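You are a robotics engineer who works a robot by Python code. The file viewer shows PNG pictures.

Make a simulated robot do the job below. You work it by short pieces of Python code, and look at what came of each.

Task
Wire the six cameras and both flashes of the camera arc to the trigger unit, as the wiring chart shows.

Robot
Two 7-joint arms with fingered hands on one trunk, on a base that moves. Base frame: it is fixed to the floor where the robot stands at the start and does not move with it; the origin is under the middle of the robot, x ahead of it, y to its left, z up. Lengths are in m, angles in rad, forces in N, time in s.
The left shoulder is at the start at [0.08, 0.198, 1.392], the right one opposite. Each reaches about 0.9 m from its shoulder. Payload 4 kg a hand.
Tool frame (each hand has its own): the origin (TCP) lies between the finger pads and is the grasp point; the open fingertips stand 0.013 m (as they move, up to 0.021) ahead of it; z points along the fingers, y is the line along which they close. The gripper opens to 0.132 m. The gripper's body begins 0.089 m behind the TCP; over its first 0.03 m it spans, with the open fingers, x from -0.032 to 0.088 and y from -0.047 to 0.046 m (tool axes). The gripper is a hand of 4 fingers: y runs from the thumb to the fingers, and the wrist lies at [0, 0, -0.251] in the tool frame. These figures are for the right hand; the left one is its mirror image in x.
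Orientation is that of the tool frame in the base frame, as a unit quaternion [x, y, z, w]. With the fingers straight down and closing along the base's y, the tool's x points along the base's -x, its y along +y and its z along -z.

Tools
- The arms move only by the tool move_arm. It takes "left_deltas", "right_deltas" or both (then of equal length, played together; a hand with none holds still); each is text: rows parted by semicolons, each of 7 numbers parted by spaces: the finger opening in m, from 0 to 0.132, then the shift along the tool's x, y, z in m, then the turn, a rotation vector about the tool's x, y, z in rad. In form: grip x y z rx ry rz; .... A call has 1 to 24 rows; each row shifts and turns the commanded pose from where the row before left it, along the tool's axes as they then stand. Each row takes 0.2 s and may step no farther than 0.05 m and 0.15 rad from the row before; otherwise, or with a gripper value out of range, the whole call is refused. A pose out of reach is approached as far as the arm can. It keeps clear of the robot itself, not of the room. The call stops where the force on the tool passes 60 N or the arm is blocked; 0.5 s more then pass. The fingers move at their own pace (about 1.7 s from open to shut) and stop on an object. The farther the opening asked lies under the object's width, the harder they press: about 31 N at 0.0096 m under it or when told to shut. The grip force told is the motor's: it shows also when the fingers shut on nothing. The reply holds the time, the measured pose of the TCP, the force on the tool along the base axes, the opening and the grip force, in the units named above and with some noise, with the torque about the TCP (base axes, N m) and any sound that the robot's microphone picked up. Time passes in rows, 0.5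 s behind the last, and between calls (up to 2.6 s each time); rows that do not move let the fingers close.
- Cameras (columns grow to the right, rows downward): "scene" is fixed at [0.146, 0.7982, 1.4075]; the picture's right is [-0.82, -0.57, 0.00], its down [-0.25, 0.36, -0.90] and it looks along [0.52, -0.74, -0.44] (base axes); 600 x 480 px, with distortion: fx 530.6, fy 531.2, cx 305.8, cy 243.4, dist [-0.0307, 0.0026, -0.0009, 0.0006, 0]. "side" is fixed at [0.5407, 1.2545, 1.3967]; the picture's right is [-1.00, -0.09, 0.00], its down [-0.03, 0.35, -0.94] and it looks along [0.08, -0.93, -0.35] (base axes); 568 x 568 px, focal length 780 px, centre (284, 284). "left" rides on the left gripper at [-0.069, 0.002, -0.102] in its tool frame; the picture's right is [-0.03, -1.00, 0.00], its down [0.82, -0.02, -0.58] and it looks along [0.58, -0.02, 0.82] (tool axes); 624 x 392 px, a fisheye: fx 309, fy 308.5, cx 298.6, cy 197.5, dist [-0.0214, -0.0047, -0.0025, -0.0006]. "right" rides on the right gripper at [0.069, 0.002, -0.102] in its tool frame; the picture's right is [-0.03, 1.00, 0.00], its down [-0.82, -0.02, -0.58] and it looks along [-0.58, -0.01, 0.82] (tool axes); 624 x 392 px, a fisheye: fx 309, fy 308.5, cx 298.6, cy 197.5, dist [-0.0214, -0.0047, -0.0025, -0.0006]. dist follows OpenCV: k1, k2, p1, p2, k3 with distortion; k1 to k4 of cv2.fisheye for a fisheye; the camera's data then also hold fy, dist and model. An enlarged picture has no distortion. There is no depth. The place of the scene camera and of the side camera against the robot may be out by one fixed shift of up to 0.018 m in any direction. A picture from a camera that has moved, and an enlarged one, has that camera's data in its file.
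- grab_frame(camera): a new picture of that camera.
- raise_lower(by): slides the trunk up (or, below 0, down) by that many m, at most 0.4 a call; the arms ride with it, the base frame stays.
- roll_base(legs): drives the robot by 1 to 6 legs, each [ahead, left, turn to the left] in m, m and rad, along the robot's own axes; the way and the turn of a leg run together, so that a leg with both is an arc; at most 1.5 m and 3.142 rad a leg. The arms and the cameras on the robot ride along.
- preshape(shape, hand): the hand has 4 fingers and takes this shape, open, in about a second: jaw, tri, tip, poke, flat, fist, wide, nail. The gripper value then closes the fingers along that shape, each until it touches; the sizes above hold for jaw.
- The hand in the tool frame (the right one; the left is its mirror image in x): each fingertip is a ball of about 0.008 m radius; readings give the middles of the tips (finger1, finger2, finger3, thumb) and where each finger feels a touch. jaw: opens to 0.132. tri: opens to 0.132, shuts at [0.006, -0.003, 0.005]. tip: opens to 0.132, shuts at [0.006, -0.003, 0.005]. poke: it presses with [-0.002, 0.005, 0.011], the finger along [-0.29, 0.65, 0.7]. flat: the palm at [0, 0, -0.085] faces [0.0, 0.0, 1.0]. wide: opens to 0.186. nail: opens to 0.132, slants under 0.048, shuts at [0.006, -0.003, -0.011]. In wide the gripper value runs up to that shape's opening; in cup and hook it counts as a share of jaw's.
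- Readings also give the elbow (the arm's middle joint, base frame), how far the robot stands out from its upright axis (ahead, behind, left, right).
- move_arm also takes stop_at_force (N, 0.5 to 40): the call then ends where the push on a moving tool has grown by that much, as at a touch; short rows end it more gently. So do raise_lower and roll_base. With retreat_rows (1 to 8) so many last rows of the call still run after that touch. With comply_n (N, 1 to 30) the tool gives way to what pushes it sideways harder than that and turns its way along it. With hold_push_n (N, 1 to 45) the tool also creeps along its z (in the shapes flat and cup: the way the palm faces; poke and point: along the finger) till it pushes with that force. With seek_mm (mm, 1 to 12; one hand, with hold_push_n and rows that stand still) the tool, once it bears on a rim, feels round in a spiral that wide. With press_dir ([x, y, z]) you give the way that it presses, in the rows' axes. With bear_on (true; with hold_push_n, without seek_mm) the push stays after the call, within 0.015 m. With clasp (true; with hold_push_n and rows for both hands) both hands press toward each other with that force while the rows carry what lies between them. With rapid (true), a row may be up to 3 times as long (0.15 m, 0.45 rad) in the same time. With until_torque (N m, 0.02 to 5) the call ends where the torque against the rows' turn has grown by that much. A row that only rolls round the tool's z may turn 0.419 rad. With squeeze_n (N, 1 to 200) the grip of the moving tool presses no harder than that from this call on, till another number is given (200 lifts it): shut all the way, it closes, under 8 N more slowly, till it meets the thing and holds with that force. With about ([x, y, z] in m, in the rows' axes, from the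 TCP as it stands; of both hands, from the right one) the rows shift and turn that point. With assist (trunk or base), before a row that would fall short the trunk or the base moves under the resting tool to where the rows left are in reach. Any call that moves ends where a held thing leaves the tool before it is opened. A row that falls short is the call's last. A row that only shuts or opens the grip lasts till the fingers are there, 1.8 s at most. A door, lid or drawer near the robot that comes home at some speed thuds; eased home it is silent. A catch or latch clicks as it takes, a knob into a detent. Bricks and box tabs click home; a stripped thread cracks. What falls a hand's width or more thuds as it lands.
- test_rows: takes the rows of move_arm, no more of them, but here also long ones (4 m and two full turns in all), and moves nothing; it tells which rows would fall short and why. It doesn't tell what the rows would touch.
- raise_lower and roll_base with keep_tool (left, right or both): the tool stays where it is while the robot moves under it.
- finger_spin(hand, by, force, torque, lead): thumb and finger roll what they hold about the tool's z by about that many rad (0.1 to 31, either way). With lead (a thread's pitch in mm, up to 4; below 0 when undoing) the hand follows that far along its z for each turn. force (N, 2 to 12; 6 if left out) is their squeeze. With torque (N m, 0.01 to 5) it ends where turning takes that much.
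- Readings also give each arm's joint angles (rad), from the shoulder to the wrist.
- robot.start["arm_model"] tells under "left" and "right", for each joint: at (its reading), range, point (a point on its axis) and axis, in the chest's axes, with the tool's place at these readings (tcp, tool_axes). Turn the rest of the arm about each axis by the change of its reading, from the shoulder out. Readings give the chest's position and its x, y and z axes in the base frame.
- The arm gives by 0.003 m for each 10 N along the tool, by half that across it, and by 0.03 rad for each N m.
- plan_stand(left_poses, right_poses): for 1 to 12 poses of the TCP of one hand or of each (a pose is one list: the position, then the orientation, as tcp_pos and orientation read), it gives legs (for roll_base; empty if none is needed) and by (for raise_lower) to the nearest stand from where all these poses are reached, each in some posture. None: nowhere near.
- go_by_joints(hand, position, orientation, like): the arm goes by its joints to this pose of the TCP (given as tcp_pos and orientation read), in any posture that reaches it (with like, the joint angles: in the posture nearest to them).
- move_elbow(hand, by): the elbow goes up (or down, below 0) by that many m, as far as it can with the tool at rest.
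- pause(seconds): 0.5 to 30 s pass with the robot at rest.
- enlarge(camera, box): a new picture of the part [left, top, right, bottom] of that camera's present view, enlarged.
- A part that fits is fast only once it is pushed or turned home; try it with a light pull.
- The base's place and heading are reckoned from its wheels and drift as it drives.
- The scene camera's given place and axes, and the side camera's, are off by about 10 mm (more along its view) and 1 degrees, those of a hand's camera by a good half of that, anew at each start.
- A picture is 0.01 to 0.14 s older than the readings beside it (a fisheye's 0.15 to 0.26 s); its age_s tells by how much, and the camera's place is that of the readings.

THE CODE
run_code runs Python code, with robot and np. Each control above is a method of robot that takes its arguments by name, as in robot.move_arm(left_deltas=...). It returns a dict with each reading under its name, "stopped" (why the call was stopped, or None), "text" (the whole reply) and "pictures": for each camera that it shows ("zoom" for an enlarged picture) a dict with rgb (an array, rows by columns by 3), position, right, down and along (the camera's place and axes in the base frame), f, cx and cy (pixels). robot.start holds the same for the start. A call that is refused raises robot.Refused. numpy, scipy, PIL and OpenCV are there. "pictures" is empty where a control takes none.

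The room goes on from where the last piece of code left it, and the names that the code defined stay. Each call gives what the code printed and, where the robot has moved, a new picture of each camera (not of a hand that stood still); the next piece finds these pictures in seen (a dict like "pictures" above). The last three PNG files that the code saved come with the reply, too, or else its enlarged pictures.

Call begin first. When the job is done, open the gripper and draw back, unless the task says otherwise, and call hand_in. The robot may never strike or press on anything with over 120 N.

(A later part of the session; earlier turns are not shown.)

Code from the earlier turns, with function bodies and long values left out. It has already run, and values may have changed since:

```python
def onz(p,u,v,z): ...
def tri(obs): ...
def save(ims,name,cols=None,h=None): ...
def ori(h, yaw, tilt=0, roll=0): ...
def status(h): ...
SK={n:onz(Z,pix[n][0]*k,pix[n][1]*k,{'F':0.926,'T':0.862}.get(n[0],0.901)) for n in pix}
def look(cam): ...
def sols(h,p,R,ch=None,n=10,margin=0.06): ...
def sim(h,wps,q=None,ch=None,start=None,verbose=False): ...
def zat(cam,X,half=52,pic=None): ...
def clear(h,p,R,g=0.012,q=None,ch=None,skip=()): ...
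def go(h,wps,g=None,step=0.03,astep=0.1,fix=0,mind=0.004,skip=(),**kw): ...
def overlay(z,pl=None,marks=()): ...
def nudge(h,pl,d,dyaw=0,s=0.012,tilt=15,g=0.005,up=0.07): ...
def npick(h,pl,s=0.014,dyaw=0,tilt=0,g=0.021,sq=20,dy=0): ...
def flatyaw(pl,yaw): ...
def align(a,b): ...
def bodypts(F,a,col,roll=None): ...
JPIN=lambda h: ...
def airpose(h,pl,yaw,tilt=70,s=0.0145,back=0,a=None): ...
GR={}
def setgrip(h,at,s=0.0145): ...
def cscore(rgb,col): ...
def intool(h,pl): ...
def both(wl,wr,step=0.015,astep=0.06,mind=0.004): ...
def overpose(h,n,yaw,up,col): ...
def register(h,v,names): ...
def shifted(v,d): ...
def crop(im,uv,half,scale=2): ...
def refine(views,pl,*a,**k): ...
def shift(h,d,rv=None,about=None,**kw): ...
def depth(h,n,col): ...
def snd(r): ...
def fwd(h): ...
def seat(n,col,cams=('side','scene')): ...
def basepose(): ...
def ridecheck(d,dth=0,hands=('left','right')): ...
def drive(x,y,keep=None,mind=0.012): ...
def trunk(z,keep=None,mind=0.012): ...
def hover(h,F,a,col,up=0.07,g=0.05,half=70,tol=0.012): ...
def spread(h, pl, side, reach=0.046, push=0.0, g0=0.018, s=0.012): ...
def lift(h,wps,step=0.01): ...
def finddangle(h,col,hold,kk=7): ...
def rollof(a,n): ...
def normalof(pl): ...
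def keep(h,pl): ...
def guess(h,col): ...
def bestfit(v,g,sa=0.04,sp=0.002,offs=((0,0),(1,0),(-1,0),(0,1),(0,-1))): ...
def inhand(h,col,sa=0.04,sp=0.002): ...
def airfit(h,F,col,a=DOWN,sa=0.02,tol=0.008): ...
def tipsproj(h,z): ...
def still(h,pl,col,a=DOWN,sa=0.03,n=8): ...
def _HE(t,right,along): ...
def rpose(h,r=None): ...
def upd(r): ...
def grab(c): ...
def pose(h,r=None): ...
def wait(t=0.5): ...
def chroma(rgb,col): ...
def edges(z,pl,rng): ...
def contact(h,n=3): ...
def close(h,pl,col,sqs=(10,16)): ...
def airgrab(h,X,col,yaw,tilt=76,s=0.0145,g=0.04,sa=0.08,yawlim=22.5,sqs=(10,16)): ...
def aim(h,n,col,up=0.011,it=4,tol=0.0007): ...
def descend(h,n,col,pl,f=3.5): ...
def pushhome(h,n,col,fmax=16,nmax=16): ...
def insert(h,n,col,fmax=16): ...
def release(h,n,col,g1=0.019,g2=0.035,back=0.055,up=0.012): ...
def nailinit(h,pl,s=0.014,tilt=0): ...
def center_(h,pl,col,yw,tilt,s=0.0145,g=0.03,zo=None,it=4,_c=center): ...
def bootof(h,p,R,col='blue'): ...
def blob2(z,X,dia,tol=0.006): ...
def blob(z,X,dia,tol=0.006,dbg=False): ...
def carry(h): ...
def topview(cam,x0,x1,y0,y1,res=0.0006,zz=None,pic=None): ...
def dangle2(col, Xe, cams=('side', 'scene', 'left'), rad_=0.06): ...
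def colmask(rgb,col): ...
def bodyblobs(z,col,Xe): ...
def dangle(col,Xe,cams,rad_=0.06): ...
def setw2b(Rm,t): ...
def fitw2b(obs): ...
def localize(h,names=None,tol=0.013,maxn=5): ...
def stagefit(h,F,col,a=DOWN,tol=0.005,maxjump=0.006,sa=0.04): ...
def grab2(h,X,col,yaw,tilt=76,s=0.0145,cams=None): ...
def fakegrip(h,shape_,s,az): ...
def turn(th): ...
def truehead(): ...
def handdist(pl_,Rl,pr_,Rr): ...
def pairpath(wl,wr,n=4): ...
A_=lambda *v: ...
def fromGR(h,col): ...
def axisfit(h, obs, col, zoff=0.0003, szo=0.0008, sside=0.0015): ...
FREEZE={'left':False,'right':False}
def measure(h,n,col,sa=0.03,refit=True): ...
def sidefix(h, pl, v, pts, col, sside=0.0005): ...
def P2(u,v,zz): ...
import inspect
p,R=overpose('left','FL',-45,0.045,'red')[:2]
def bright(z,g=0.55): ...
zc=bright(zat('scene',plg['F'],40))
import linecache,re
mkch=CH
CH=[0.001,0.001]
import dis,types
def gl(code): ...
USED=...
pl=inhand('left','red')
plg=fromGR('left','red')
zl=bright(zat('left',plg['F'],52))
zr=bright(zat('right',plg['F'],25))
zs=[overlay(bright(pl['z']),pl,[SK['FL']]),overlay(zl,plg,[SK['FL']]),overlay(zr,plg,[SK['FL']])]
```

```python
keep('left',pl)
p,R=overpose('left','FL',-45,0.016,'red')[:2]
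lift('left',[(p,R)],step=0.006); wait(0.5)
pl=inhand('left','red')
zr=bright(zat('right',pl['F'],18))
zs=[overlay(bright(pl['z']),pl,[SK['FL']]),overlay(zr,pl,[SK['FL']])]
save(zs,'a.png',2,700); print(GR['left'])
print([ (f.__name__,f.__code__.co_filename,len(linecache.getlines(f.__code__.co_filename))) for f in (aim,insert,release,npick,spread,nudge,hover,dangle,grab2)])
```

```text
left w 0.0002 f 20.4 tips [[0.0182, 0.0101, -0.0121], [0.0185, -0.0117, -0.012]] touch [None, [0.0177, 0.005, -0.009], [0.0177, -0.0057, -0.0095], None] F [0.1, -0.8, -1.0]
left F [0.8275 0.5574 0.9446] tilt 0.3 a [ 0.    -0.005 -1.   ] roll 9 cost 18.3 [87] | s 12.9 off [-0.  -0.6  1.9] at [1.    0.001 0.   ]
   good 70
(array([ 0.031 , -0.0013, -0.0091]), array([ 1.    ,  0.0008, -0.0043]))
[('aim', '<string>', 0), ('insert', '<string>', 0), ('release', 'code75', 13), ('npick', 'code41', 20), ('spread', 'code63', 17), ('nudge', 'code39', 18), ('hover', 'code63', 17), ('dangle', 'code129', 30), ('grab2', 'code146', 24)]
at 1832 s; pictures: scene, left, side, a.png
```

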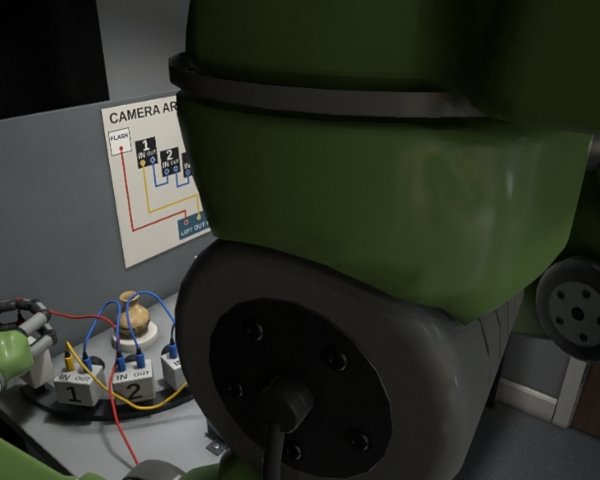

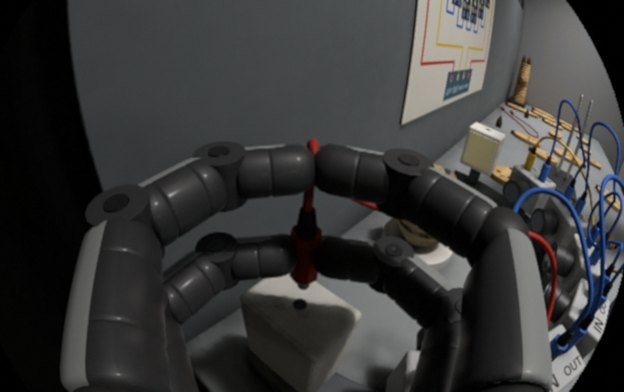

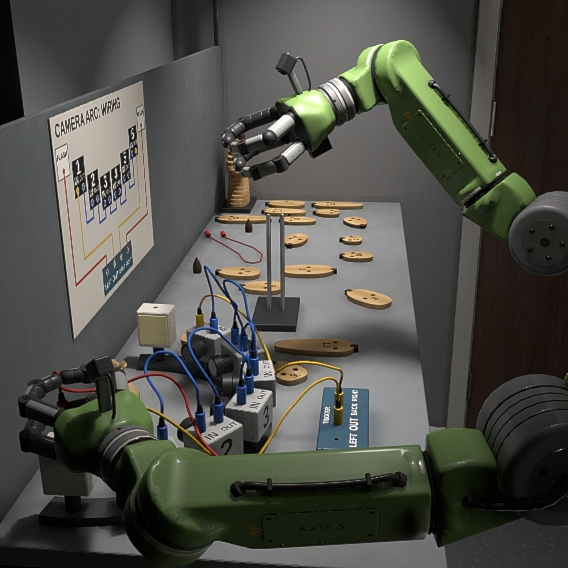

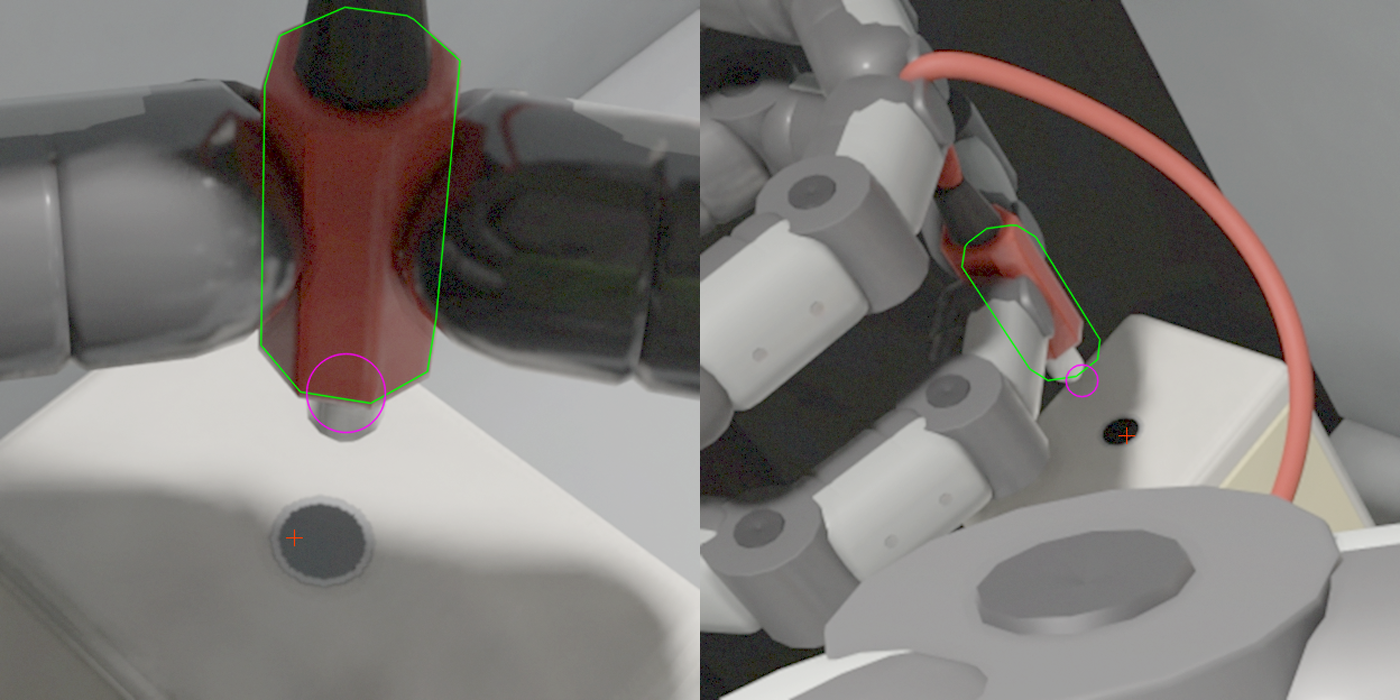

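```python
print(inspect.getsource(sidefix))
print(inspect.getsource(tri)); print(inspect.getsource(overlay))
zl=zat('left',pl['tip']-A_(0,0,0.003),40); zr=zat('right',pl['tip']-A_(0,0,0.003),12)
save([bright(zl),bright(zr)],'a.png',2,624)
```

```text
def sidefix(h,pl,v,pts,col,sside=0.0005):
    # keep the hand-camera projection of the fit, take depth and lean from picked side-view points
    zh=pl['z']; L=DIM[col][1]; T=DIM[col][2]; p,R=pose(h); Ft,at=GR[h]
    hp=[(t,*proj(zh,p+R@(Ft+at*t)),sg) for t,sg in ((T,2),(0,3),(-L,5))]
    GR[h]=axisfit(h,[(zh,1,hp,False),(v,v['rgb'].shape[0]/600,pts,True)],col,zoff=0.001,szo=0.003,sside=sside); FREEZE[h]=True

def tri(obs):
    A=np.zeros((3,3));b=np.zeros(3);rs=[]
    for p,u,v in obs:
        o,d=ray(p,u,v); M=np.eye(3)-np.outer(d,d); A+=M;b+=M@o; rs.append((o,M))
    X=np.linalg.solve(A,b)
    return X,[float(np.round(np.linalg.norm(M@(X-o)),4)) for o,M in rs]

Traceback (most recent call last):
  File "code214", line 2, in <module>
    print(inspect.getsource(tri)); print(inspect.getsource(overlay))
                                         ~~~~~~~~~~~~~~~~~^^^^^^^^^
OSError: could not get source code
at 1832 s; pictures: none, as the robot has not moved
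```

```python
zl=zat('left',pl['tip']-A_(0,0,0.003),40); zr=zat('right',pl['tip']-A_(0,0,0.003),12)
save([bright(zl),bright(zr)],'a.png',2,624)
```

```text
at 1832 s; pictures: a.png
```

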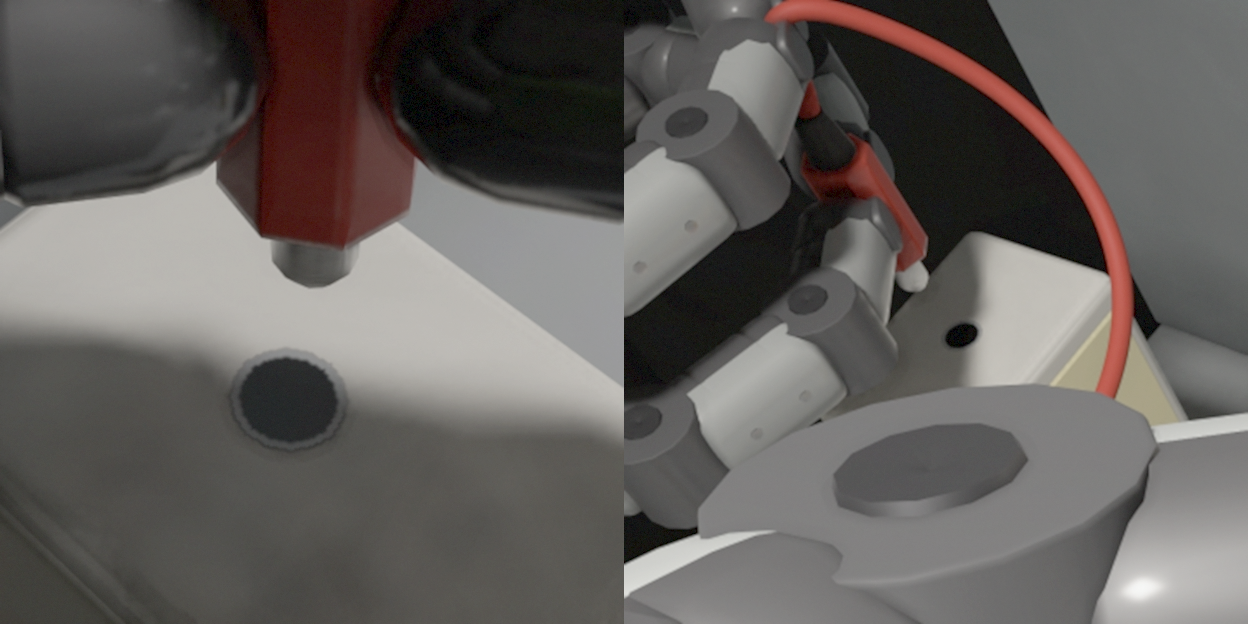

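```python
H_,e1=tri([(zl,289,400),(zr,961-624,335)])
T_,e2=tri([(zl,315,247),(zr,914-624,278)])
print('hole',H_,e1,' on plane',onz(zl,289,400,SK['FL'][2]), SK['FL'])
print('tipcentre',T_,e2,'fit tip',pl['tip'], 'rel',(T_-H_)*1000, 'fit rel',(pl['tip']-onz(zl,289,400,SK['FL'][2]))*1000)
p,R=pose('left'); print(R.T@(T_-p), R.T@(pl['tip']-p))
```

```text
hole [0.8284 0.5587 0.9231] [0.0009, 0.0009]  on plane [0.8283 0.558  0.9213] [0.8301 0.5593 0.9213]
tipcentre [0.8267 0.5591 0.9403] [0.001, 0.001] fit tip [0.8275 0.5574 0.9356] rel [-1.7136  0.358  17.1761] fit rel [-0.8289 -0.6342 14.3398]
[ 0.0352 -0.0006 -0.0109] [ 0.0399 -0.0012 -0.0091]
at 1832 s; pictures: none, as the robot has not moved
```

```python
Ft,at=GR['left']; v_=A_(0.031+0.069,-0.0013-0.002,-0.0091+0.102); v_/=np.linalg.norm(v_)
GR['left']=(Ft-0.0016*v_,at); FREEZE['left']=True; print(GR['left'])
r=aim('left','FL','red'); print(type(r))
plg=fromGR('left','red')
zl=zat('left',plg['tip'],40); zr=zat('right',plg['tip'],12)
save([overlay(bright(zl),plg,[SK['FL']]),overlay(bright(zr),plg,[SK['FL']])],'a.png',2,624)
```

```text
(array([ 0.0299, -0.0013, -0.0102]), array([ 1.    ,  0.0008, -0.0043]))
  reg [1.6 1.3 0.1] tip-socket mm [-1.7  0.1 15.6] tilt 0.2
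  reg [-0.   0.5 -0.3] tip-socket mm [-0.2  0.2 12. ] tilt 0.2
<class 'dict'>
at 1834 s; pictures: scene, left, side, a.png
```

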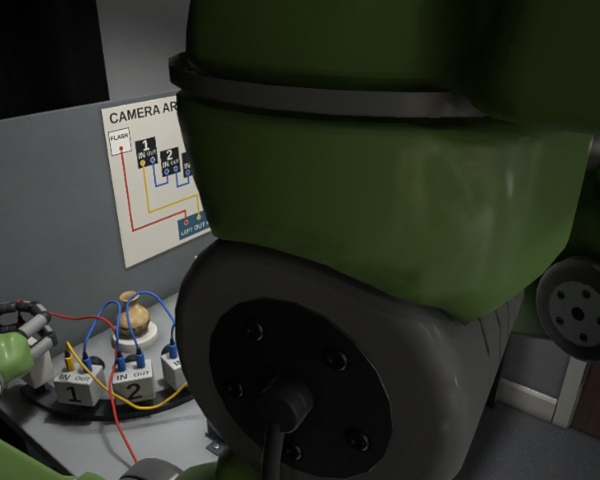

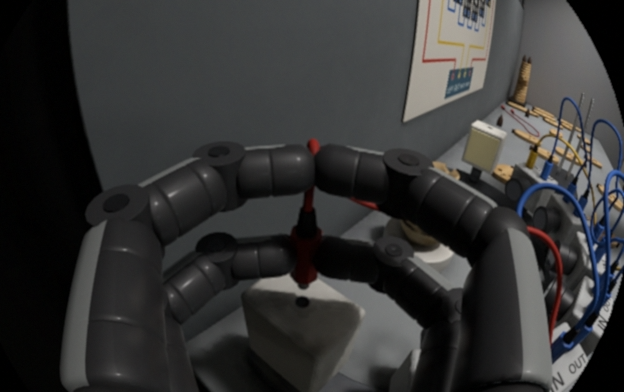

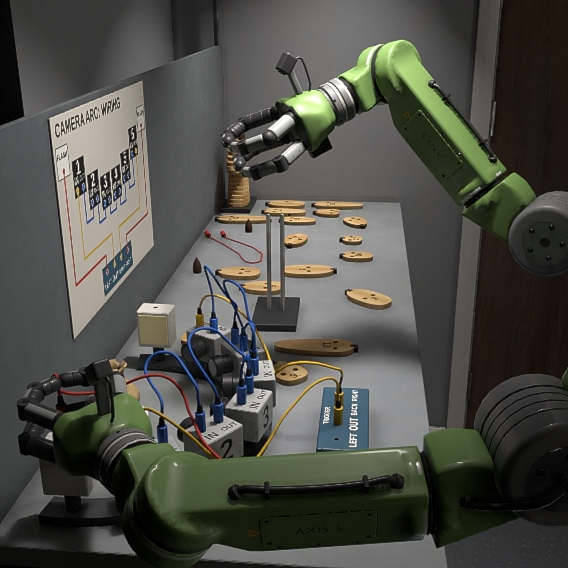

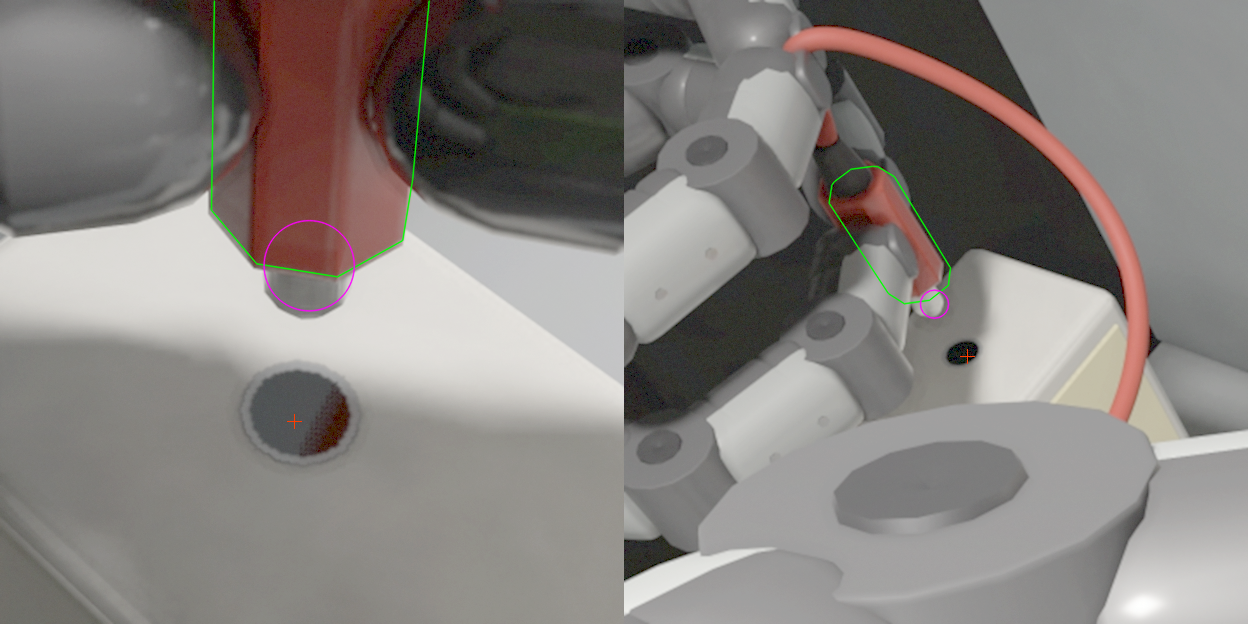

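```python
ok,img=insert('left','FL','red'); print(ok); status('left')
plg=fromGR('left','red')
zl=zat('left',SK['FL'],45); zr=zat('right',SK['FL']+A_(0,0,0.01),12)
save([overlay(bright(zl),plg,[SK['FL']]),bright(zr)],'a.png',2,624)
```

```text
reg [ 0.   0.6 -0.3] tip-socket mm [-0.2  0.2 12. ] tilt 0.2
STOPPED stopped in row 10 (left hand): the force on the tool changed by as much as was asked; the commanded pose now lies on the row's line, as far along as the tool got
  tip [-0.5  1.3 -1.9] F [-1.9, -1.5, -2.2] []
NOT IN THE HOLE
False
left p [0.8383, 0.5534, 0.9594] q [0.112, 0.241, 0.452, 0.782, 1.944, -1.1, 0.182] F [-1.9, -1.5, -2.2] w 0.0002 20.3 elbow [0.3592, 0.684, 1.026] chest [0.1187, 0.4576, 1.2932]
at 1837 s; pictures: scene, left, side, a.png
```

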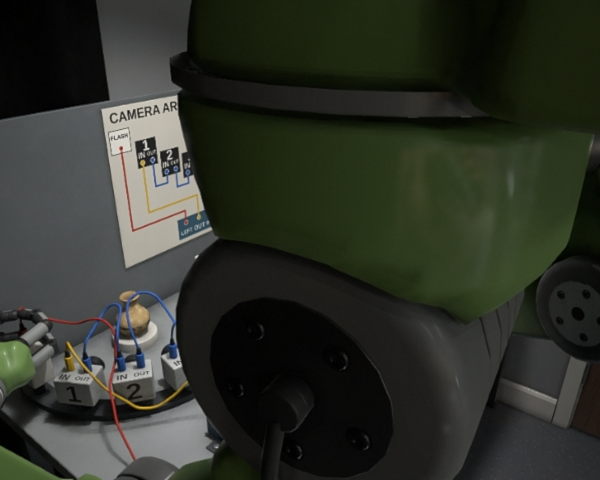

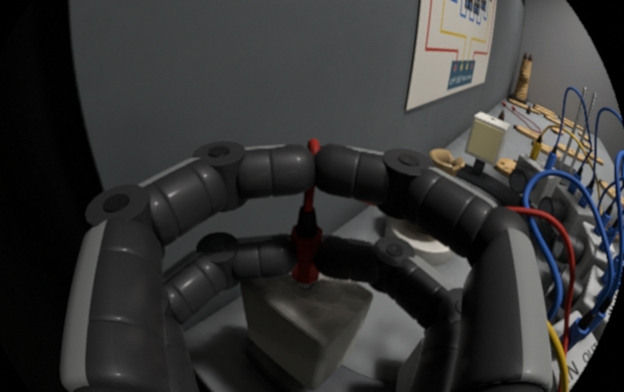

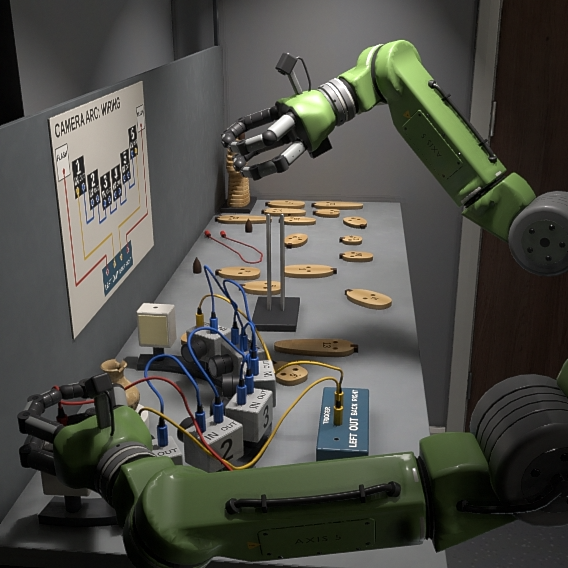

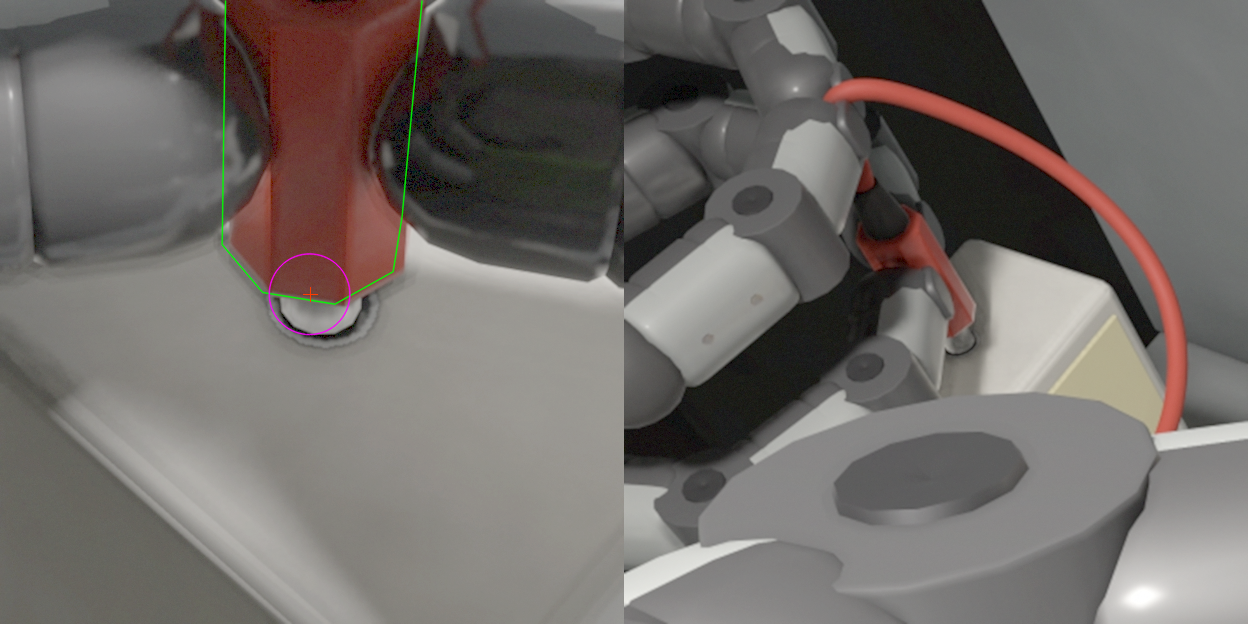

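```python
for i in range(1,209):
    L_=linecache.getlines('code%d'%i)
    if any('def insert' in l for l in L_): last=i
src=''.join(linecache.getlines('code%d'%last)); j=src.index('def insert'); print(last, src[j:j+2200])
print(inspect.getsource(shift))
```

```text
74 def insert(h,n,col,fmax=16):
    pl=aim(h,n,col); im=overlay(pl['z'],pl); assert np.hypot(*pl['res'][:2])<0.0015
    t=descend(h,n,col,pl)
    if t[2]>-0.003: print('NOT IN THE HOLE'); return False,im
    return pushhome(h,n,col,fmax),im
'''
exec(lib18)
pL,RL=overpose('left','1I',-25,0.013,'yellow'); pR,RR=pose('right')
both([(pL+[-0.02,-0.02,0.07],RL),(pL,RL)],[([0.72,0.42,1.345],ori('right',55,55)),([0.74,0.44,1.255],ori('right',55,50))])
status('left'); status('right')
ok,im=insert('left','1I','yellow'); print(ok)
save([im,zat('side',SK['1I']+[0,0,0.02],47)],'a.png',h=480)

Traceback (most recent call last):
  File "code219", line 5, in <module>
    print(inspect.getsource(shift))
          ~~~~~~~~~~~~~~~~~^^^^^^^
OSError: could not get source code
at 1837 s; pictures: none, as the robot has not moved
```

```python
def findsrc(name,n=1800):
    last=None
    for i in range(1,400):
        s_=''.join(linecache.getlines('code%d'%i))
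        if 'def '+name+'(' in s_: last=s_
    j=last.rindex('def '+name+'('); m=re.search(r'\n(?=\S)',last[j:])
    print(last[j:j+(m.start() if m else n)])
for n_ in ['descend','pushhome','shift','aim','release']: findsrc(n_)
```

```text
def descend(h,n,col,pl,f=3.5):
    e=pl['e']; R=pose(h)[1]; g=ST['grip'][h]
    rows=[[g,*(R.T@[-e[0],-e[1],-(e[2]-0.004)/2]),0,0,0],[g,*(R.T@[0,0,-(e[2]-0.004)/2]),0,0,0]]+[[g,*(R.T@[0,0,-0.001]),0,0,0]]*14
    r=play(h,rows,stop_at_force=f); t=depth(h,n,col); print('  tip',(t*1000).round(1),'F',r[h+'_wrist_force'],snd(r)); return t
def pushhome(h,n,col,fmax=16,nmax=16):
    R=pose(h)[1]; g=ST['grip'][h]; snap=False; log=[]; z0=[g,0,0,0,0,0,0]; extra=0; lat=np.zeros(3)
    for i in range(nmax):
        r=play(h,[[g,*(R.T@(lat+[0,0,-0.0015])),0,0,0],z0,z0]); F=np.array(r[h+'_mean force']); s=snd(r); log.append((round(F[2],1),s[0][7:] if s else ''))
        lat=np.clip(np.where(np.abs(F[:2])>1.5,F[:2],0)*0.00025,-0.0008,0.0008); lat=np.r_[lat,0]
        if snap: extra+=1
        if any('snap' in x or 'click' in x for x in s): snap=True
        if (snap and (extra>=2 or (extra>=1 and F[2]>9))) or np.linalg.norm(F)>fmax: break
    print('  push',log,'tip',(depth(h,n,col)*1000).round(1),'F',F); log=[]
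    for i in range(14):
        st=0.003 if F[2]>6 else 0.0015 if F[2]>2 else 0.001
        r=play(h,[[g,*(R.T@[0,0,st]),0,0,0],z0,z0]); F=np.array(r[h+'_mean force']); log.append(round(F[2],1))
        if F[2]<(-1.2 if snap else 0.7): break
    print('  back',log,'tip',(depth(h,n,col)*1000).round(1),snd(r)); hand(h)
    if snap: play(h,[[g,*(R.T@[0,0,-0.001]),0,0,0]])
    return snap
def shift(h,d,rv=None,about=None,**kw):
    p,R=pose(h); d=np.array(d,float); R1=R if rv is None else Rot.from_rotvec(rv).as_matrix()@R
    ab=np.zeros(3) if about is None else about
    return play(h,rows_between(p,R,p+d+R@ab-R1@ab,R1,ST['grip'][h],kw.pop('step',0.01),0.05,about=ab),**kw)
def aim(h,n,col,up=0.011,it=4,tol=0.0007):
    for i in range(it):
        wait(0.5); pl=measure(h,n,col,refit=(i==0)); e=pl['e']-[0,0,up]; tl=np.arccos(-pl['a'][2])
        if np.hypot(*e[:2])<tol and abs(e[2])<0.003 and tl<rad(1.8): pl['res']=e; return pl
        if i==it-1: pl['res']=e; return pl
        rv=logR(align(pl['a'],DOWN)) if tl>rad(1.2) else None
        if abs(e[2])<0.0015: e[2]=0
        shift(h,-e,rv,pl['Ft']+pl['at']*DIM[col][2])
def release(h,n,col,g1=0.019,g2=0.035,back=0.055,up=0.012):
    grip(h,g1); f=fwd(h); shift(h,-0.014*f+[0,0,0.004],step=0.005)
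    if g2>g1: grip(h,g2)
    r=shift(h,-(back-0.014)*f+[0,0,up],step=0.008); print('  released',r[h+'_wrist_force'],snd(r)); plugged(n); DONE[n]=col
at 1837 s; pictures: none, as the robot has not moved
```

```python
shift('left',[-0.0004,-0.0005,0])
ok=pushhome('left','FL','red',16); print(ok)
plg=fromGR('left','red')
zl=zat('left',SK['FL'],45); zr=zat('right',SK['FL']+A_(0,0,0.01),12)
save([overlay(bright(zl),plg,[SK['FL']]),bright(zr)],'a.png',2,624)
```

```text
push [(np.float64(1.5), ''), (np.float64(3.4), ''), (np.float64(4.8), ''), (np.float64(5.6), ''), (np.float64(6.9), ''), (np.float64(8.9), ''), (np.float64(9.5), ''), (np.float64(9.3), 'snap'), (np.float64(7.7), ''), (np.float64(9.5), '')] tip [  0.4   1.  -10.8] F [-1.15 -0.66  9.5 ]
  back [np.float64(5.4), np.float64(3.0), np.float64(2.3), np.float64(0.0), np.float64(-1.0), np.float64(-5.0)] tip [ -2.8   0.7 -10.4] []
left w 0.0002 f 19.9 tips [[0.0182, 0.0112, -0.0106], [0.017, -0.0103, -0.0104]] touch [None, [0.0191, 0.0057, -0.0072], [0.0194, -0.0051, -0.0078], None] F [1.33, 0.16, -5.01]
True
at 1849 s; pictures: scene, left, side, a.png
```

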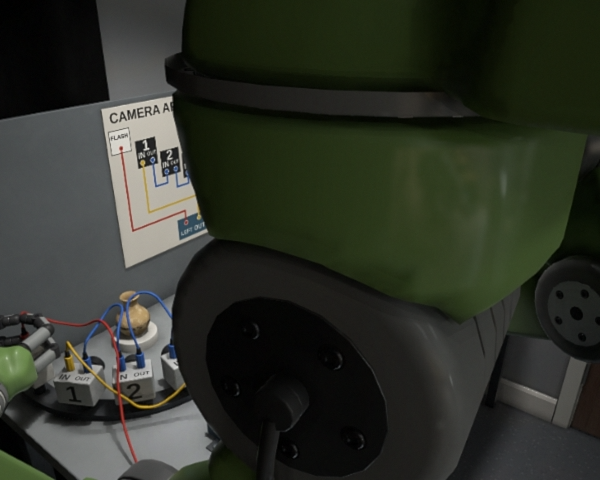

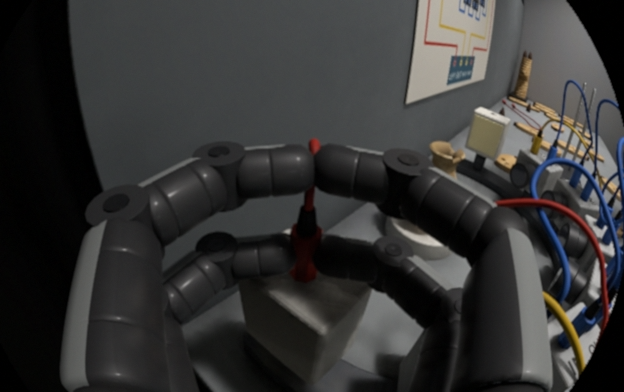

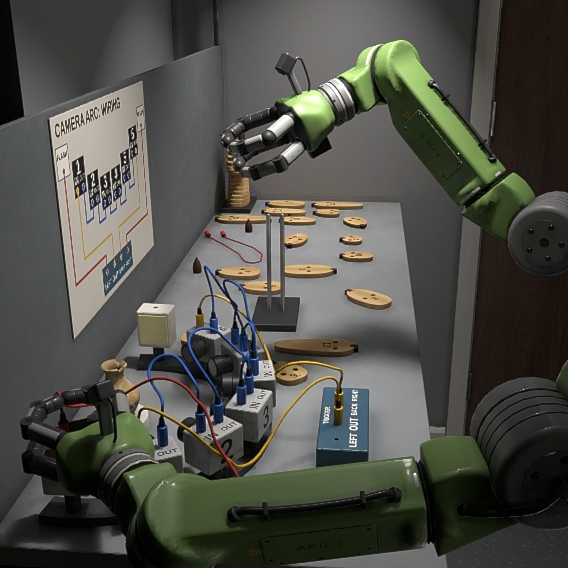

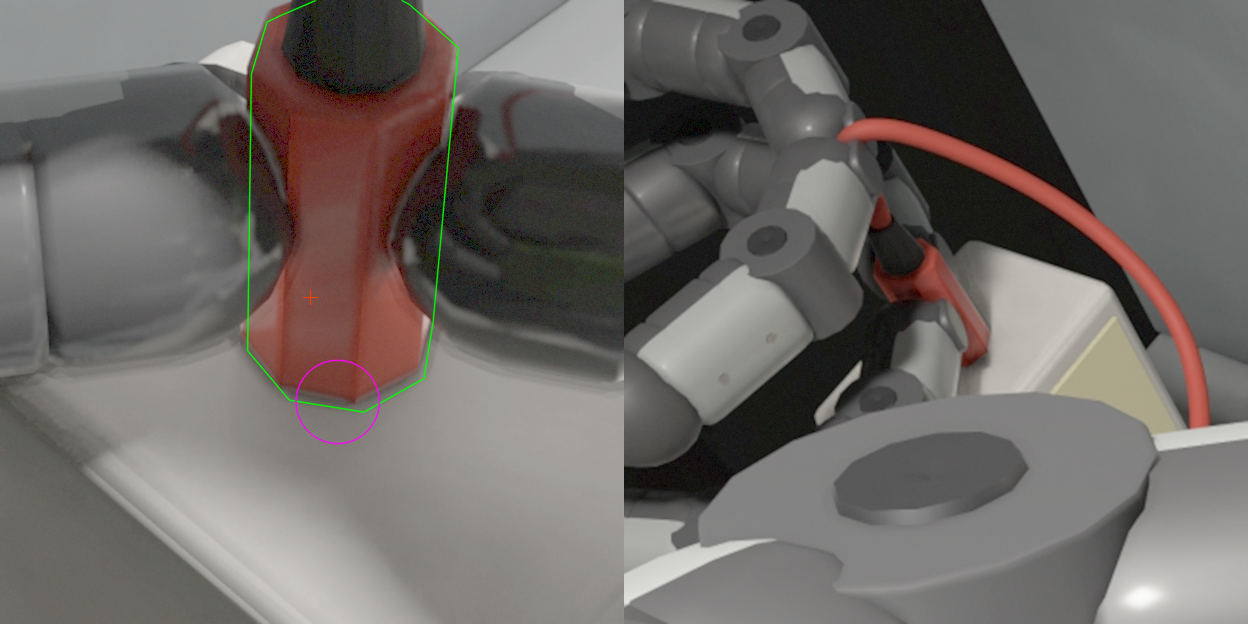

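```python
release('left','FL','red',g1=0.02,g2=0.02,back=0.05,up=0.014); FREEZE['left']=False
p,R=pose('left')
wps=[(p+A_(-0.03,0.02,0.05),R),(A_(0.72,0.62,1.13),ori('left',-42,75))]
print(sim('left',wps)[:2]); go('left',wps,step=0.015)
a=zat('side',A_(0.72,0.53,0.90),130); b=look('left')
save([a,b],'a.png',2,700)
```

```text
released [-0.1, -0.4, 0.3] []
(np.float64(0.0), np.float64(0.15))
at 1857 s; pictures: scene, left, side, a.png
```

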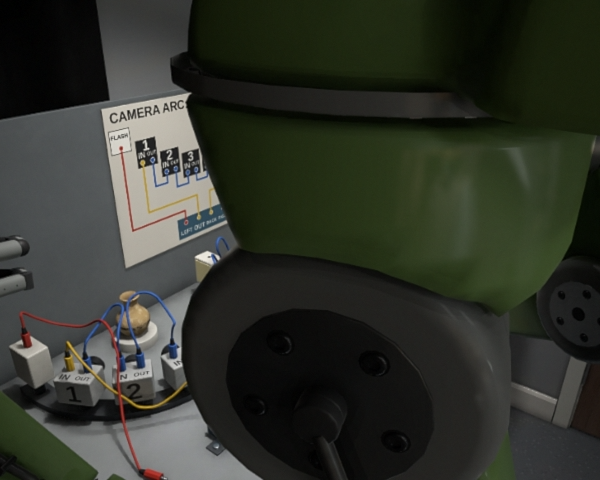

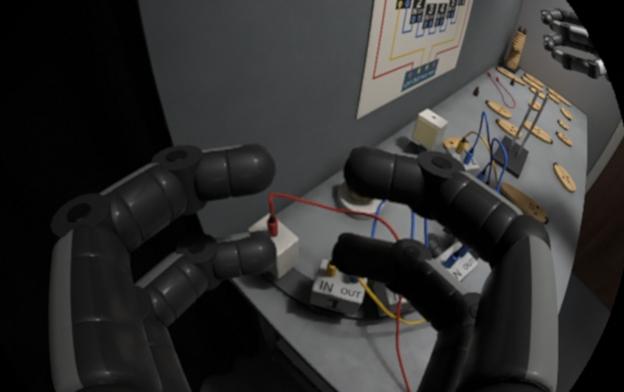

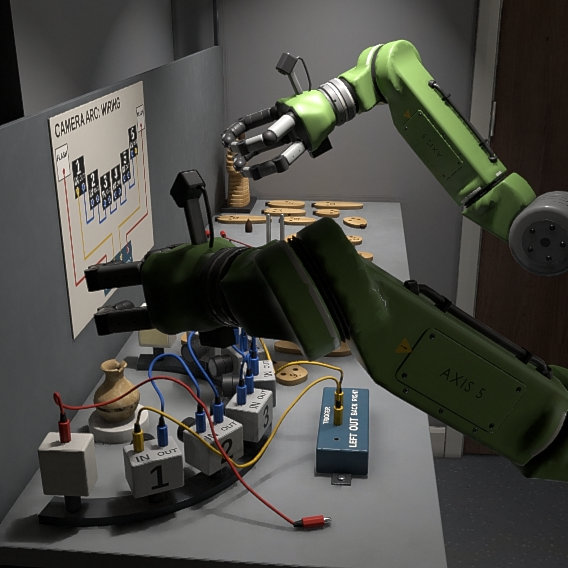

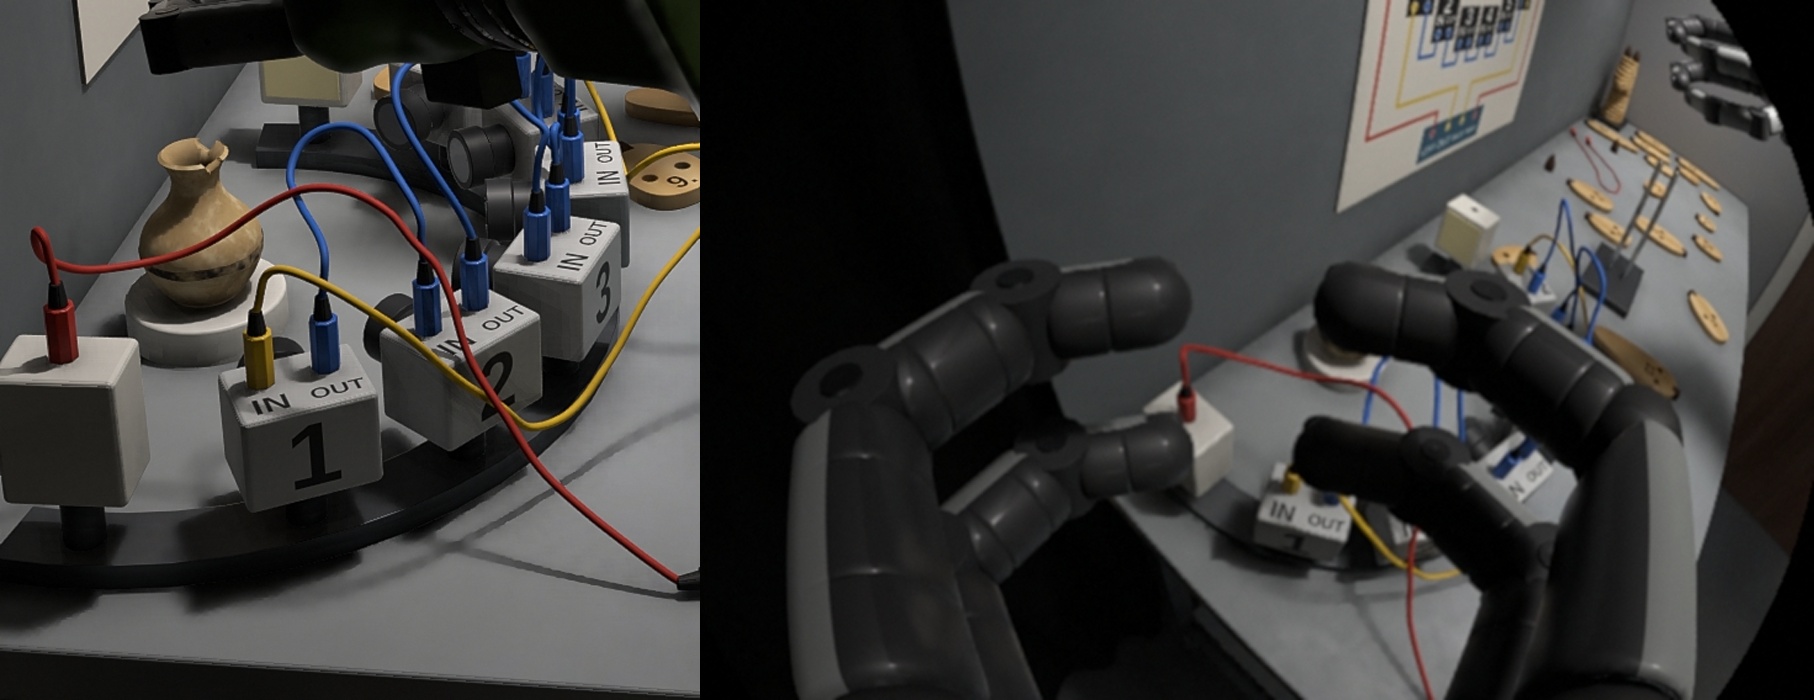

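```python
findsrc('hover'); findsrc('npick'); findsrc('nailinit'); findsrc('Hpose'); findsrc('Npose')
for yaw in [-32,-38,-44]:
  p,R=overpose('left','TL',yaw,-0.009,'red')[:2]
  for (bx,by,cz) in [(-0.05,0.30,1.285),(-0.05,0.34,1.285),(-0.08,0.34,1.285),(-0.05,0.34,1.25)]:
    ch=mkch(bx,by,cz); s=sols('left',p,R,ch=ch)
    print(yaw,(bx,by,cz),[ (np.round(q,2),clear('left',p,R,0.012,q=q,ch=ch,skip=('TL',))) for q in s[:1]])
```

```text
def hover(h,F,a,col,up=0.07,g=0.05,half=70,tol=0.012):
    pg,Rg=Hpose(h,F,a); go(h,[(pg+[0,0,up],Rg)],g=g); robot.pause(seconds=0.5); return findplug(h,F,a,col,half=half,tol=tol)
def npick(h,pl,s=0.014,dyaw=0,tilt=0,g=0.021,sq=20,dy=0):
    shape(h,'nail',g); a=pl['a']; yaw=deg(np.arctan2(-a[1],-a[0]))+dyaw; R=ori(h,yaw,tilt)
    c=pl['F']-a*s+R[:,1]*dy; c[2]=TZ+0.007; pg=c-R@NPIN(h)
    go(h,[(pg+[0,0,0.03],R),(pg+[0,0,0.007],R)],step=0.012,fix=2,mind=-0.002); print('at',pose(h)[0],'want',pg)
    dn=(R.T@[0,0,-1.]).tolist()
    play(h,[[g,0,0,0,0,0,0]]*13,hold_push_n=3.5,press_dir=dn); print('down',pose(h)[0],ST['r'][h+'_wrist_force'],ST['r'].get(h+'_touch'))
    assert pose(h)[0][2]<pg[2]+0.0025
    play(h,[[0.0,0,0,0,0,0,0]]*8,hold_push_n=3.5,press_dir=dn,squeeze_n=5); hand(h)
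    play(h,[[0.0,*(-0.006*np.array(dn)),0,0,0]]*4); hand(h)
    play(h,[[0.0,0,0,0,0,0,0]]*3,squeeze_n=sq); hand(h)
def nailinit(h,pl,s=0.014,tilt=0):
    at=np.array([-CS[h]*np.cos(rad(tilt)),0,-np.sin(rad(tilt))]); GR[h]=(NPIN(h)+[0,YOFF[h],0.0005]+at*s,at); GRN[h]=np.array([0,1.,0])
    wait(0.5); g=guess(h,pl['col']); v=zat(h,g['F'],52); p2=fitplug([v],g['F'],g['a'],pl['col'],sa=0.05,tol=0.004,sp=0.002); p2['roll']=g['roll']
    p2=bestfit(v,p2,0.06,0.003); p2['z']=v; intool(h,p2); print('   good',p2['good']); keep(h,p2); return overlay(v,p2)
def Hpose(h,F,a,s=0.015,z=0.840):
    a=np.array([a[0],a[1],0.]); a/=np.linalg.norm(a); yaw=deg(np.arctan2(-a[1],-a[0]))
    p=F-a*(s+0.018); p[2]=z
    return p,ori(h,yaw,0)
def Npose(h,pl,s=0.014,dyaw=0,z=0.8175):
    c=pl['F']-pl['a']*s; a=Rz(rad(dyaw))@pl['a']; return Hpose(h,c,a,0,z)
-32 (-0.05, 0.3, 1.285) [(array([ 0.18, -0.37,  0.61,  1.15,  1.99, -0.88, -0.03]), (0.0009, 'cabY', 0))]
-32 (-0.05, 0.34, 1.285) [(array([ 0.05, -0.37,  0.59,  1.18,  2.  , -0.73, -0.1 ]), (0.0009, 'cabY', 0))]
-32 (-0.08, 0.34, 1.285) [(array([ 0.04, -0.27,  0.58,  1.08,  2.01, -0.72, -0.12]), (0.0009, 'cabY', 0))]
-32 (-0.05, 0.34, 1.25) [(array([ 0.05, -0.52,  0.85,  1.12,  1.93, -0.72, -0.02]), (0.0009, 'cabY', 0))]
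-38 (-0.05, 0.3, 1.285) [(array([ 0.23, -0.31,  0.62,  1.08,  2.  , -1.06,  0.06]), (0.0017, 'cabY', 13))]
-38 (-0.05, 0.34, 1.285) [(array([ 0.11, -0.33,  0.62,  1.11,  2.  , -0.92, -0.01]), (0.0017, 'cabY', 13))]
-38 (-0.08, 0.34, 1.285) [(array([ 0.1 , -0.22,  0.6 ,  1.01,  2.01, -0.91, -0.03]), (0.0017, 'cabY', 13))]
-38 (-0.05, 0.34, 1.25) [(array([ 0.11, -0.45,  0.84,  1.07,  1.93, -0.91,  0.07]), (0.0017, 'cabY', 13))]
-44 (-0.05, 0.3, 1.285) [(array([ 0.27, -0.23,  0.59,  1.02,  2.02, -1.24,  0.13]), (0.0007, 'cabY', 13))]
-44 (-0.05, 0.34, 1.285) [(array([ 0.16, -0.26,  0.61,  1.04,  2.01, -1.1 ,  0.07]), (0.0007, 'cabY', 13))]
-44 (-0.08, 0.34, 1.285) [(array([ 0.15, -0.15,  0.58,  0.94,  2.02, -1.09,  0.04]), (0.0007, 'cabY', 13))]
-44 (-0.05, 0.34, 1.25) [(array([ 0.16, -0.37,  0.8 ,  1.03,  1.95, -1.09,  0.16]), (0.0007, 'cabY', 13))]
at 1857 s; pictures: none, as the robot has not moved
```

```python
wps=[(A_(0.72,0.60,1.14),ori('left',-30,55))]
print(sim('left',wps)[:2]); go('left',wps,step=0.02)
drive(-0.06,0.335)
print(localize('left',['TL','TR']), {k:np.round(SK[k],4) for k in ['TL','TR']})
v=zat('side',A_(0.56,0.54,0.827),40)
save([v,look('left')],'a.png',2,568); status('left')
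```

```text
(np.float64(0.0), np.float64(0.12))
base [-0.0609, 0.3327, 0.046] None
localize ['TL', 'TR'] shift mm [3.1 0.9 0. ] rot 1.76 res 0.88 total rot 3.82
True {'TL': array([0.5419, 0.4248, 0.8577]), 'TR': array([0.5464, 0.3108, 0.8575])}
left p [0.5411, 0.4765, 1.1427] q [0.082, -0.288, 1.379, 1.302, 1.103, -1.869, 1.742] F [0.0, 0.0, 0.1] w 0.0201 0.1 elbow [0.129, 0.5508, 1.0868] chest [-0.0592, 0.3329, 1.2952]
at 1860 s; pictures: scene, right, left, side, a.png
```

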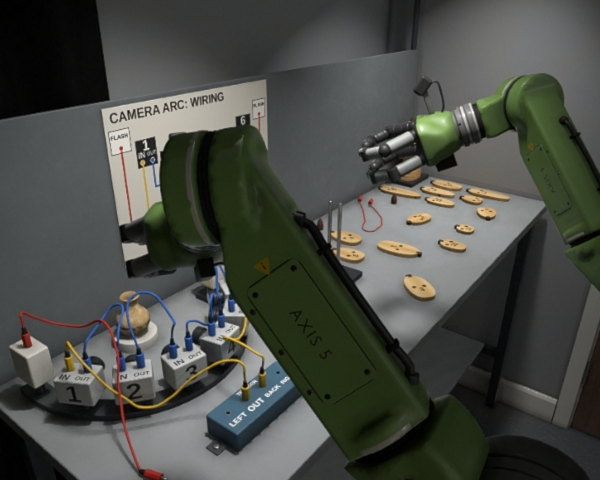

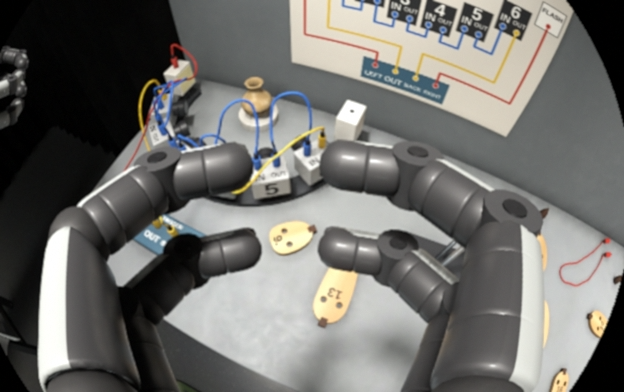

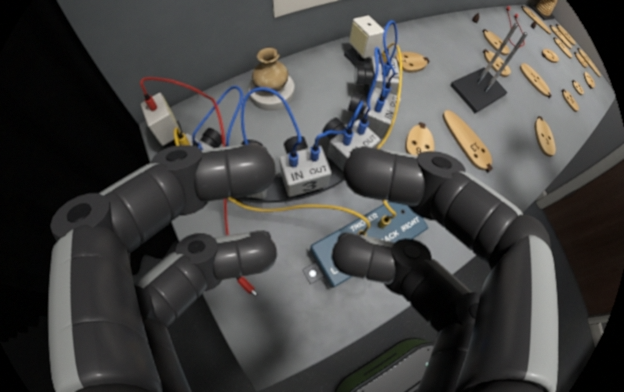

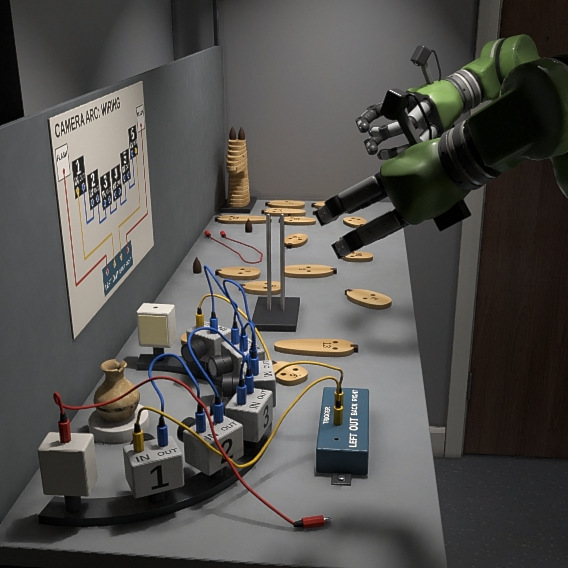

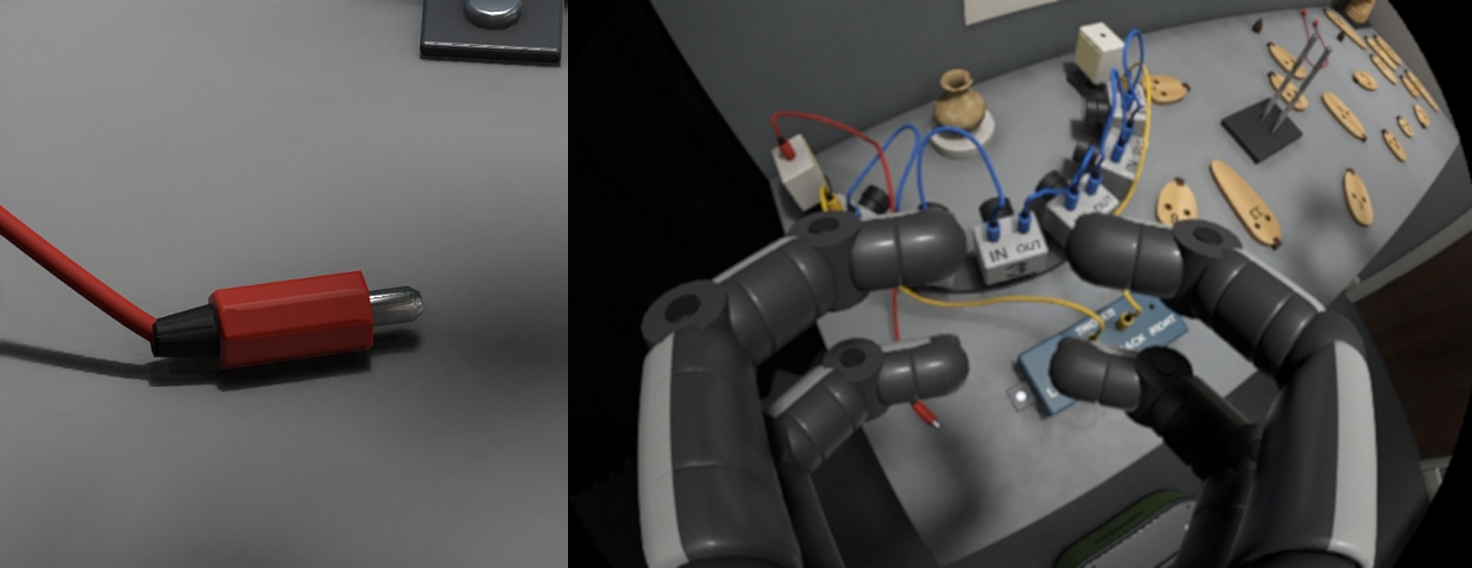

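```python
wps=[(A_(0.55,0.52,1.06),ori('left',-15,30))]
print(sim('left',wps)[:2]); go('left',wps,step=0.02); wait(0.5)
print(localize('left',['TL','TR']), {k:np.round(SK[k],4) for k in ['TL','TR']})
zs=[overlay(zat('left',SK[n],30),None,[SK[n]]) for n in ['TL','TR']]+[look('left')]
save(zs,'a.png',3,450)
```

```text
(np.float64(0.0), np.float64(0.08))
no sockets seen
True {'TL': array([0.5419, 0.4248, 0.8577]), 'TR': array([0.5464, 0.3108, 0.8575])}
at 1863 s; pictures: scene, left, side, a.png
```

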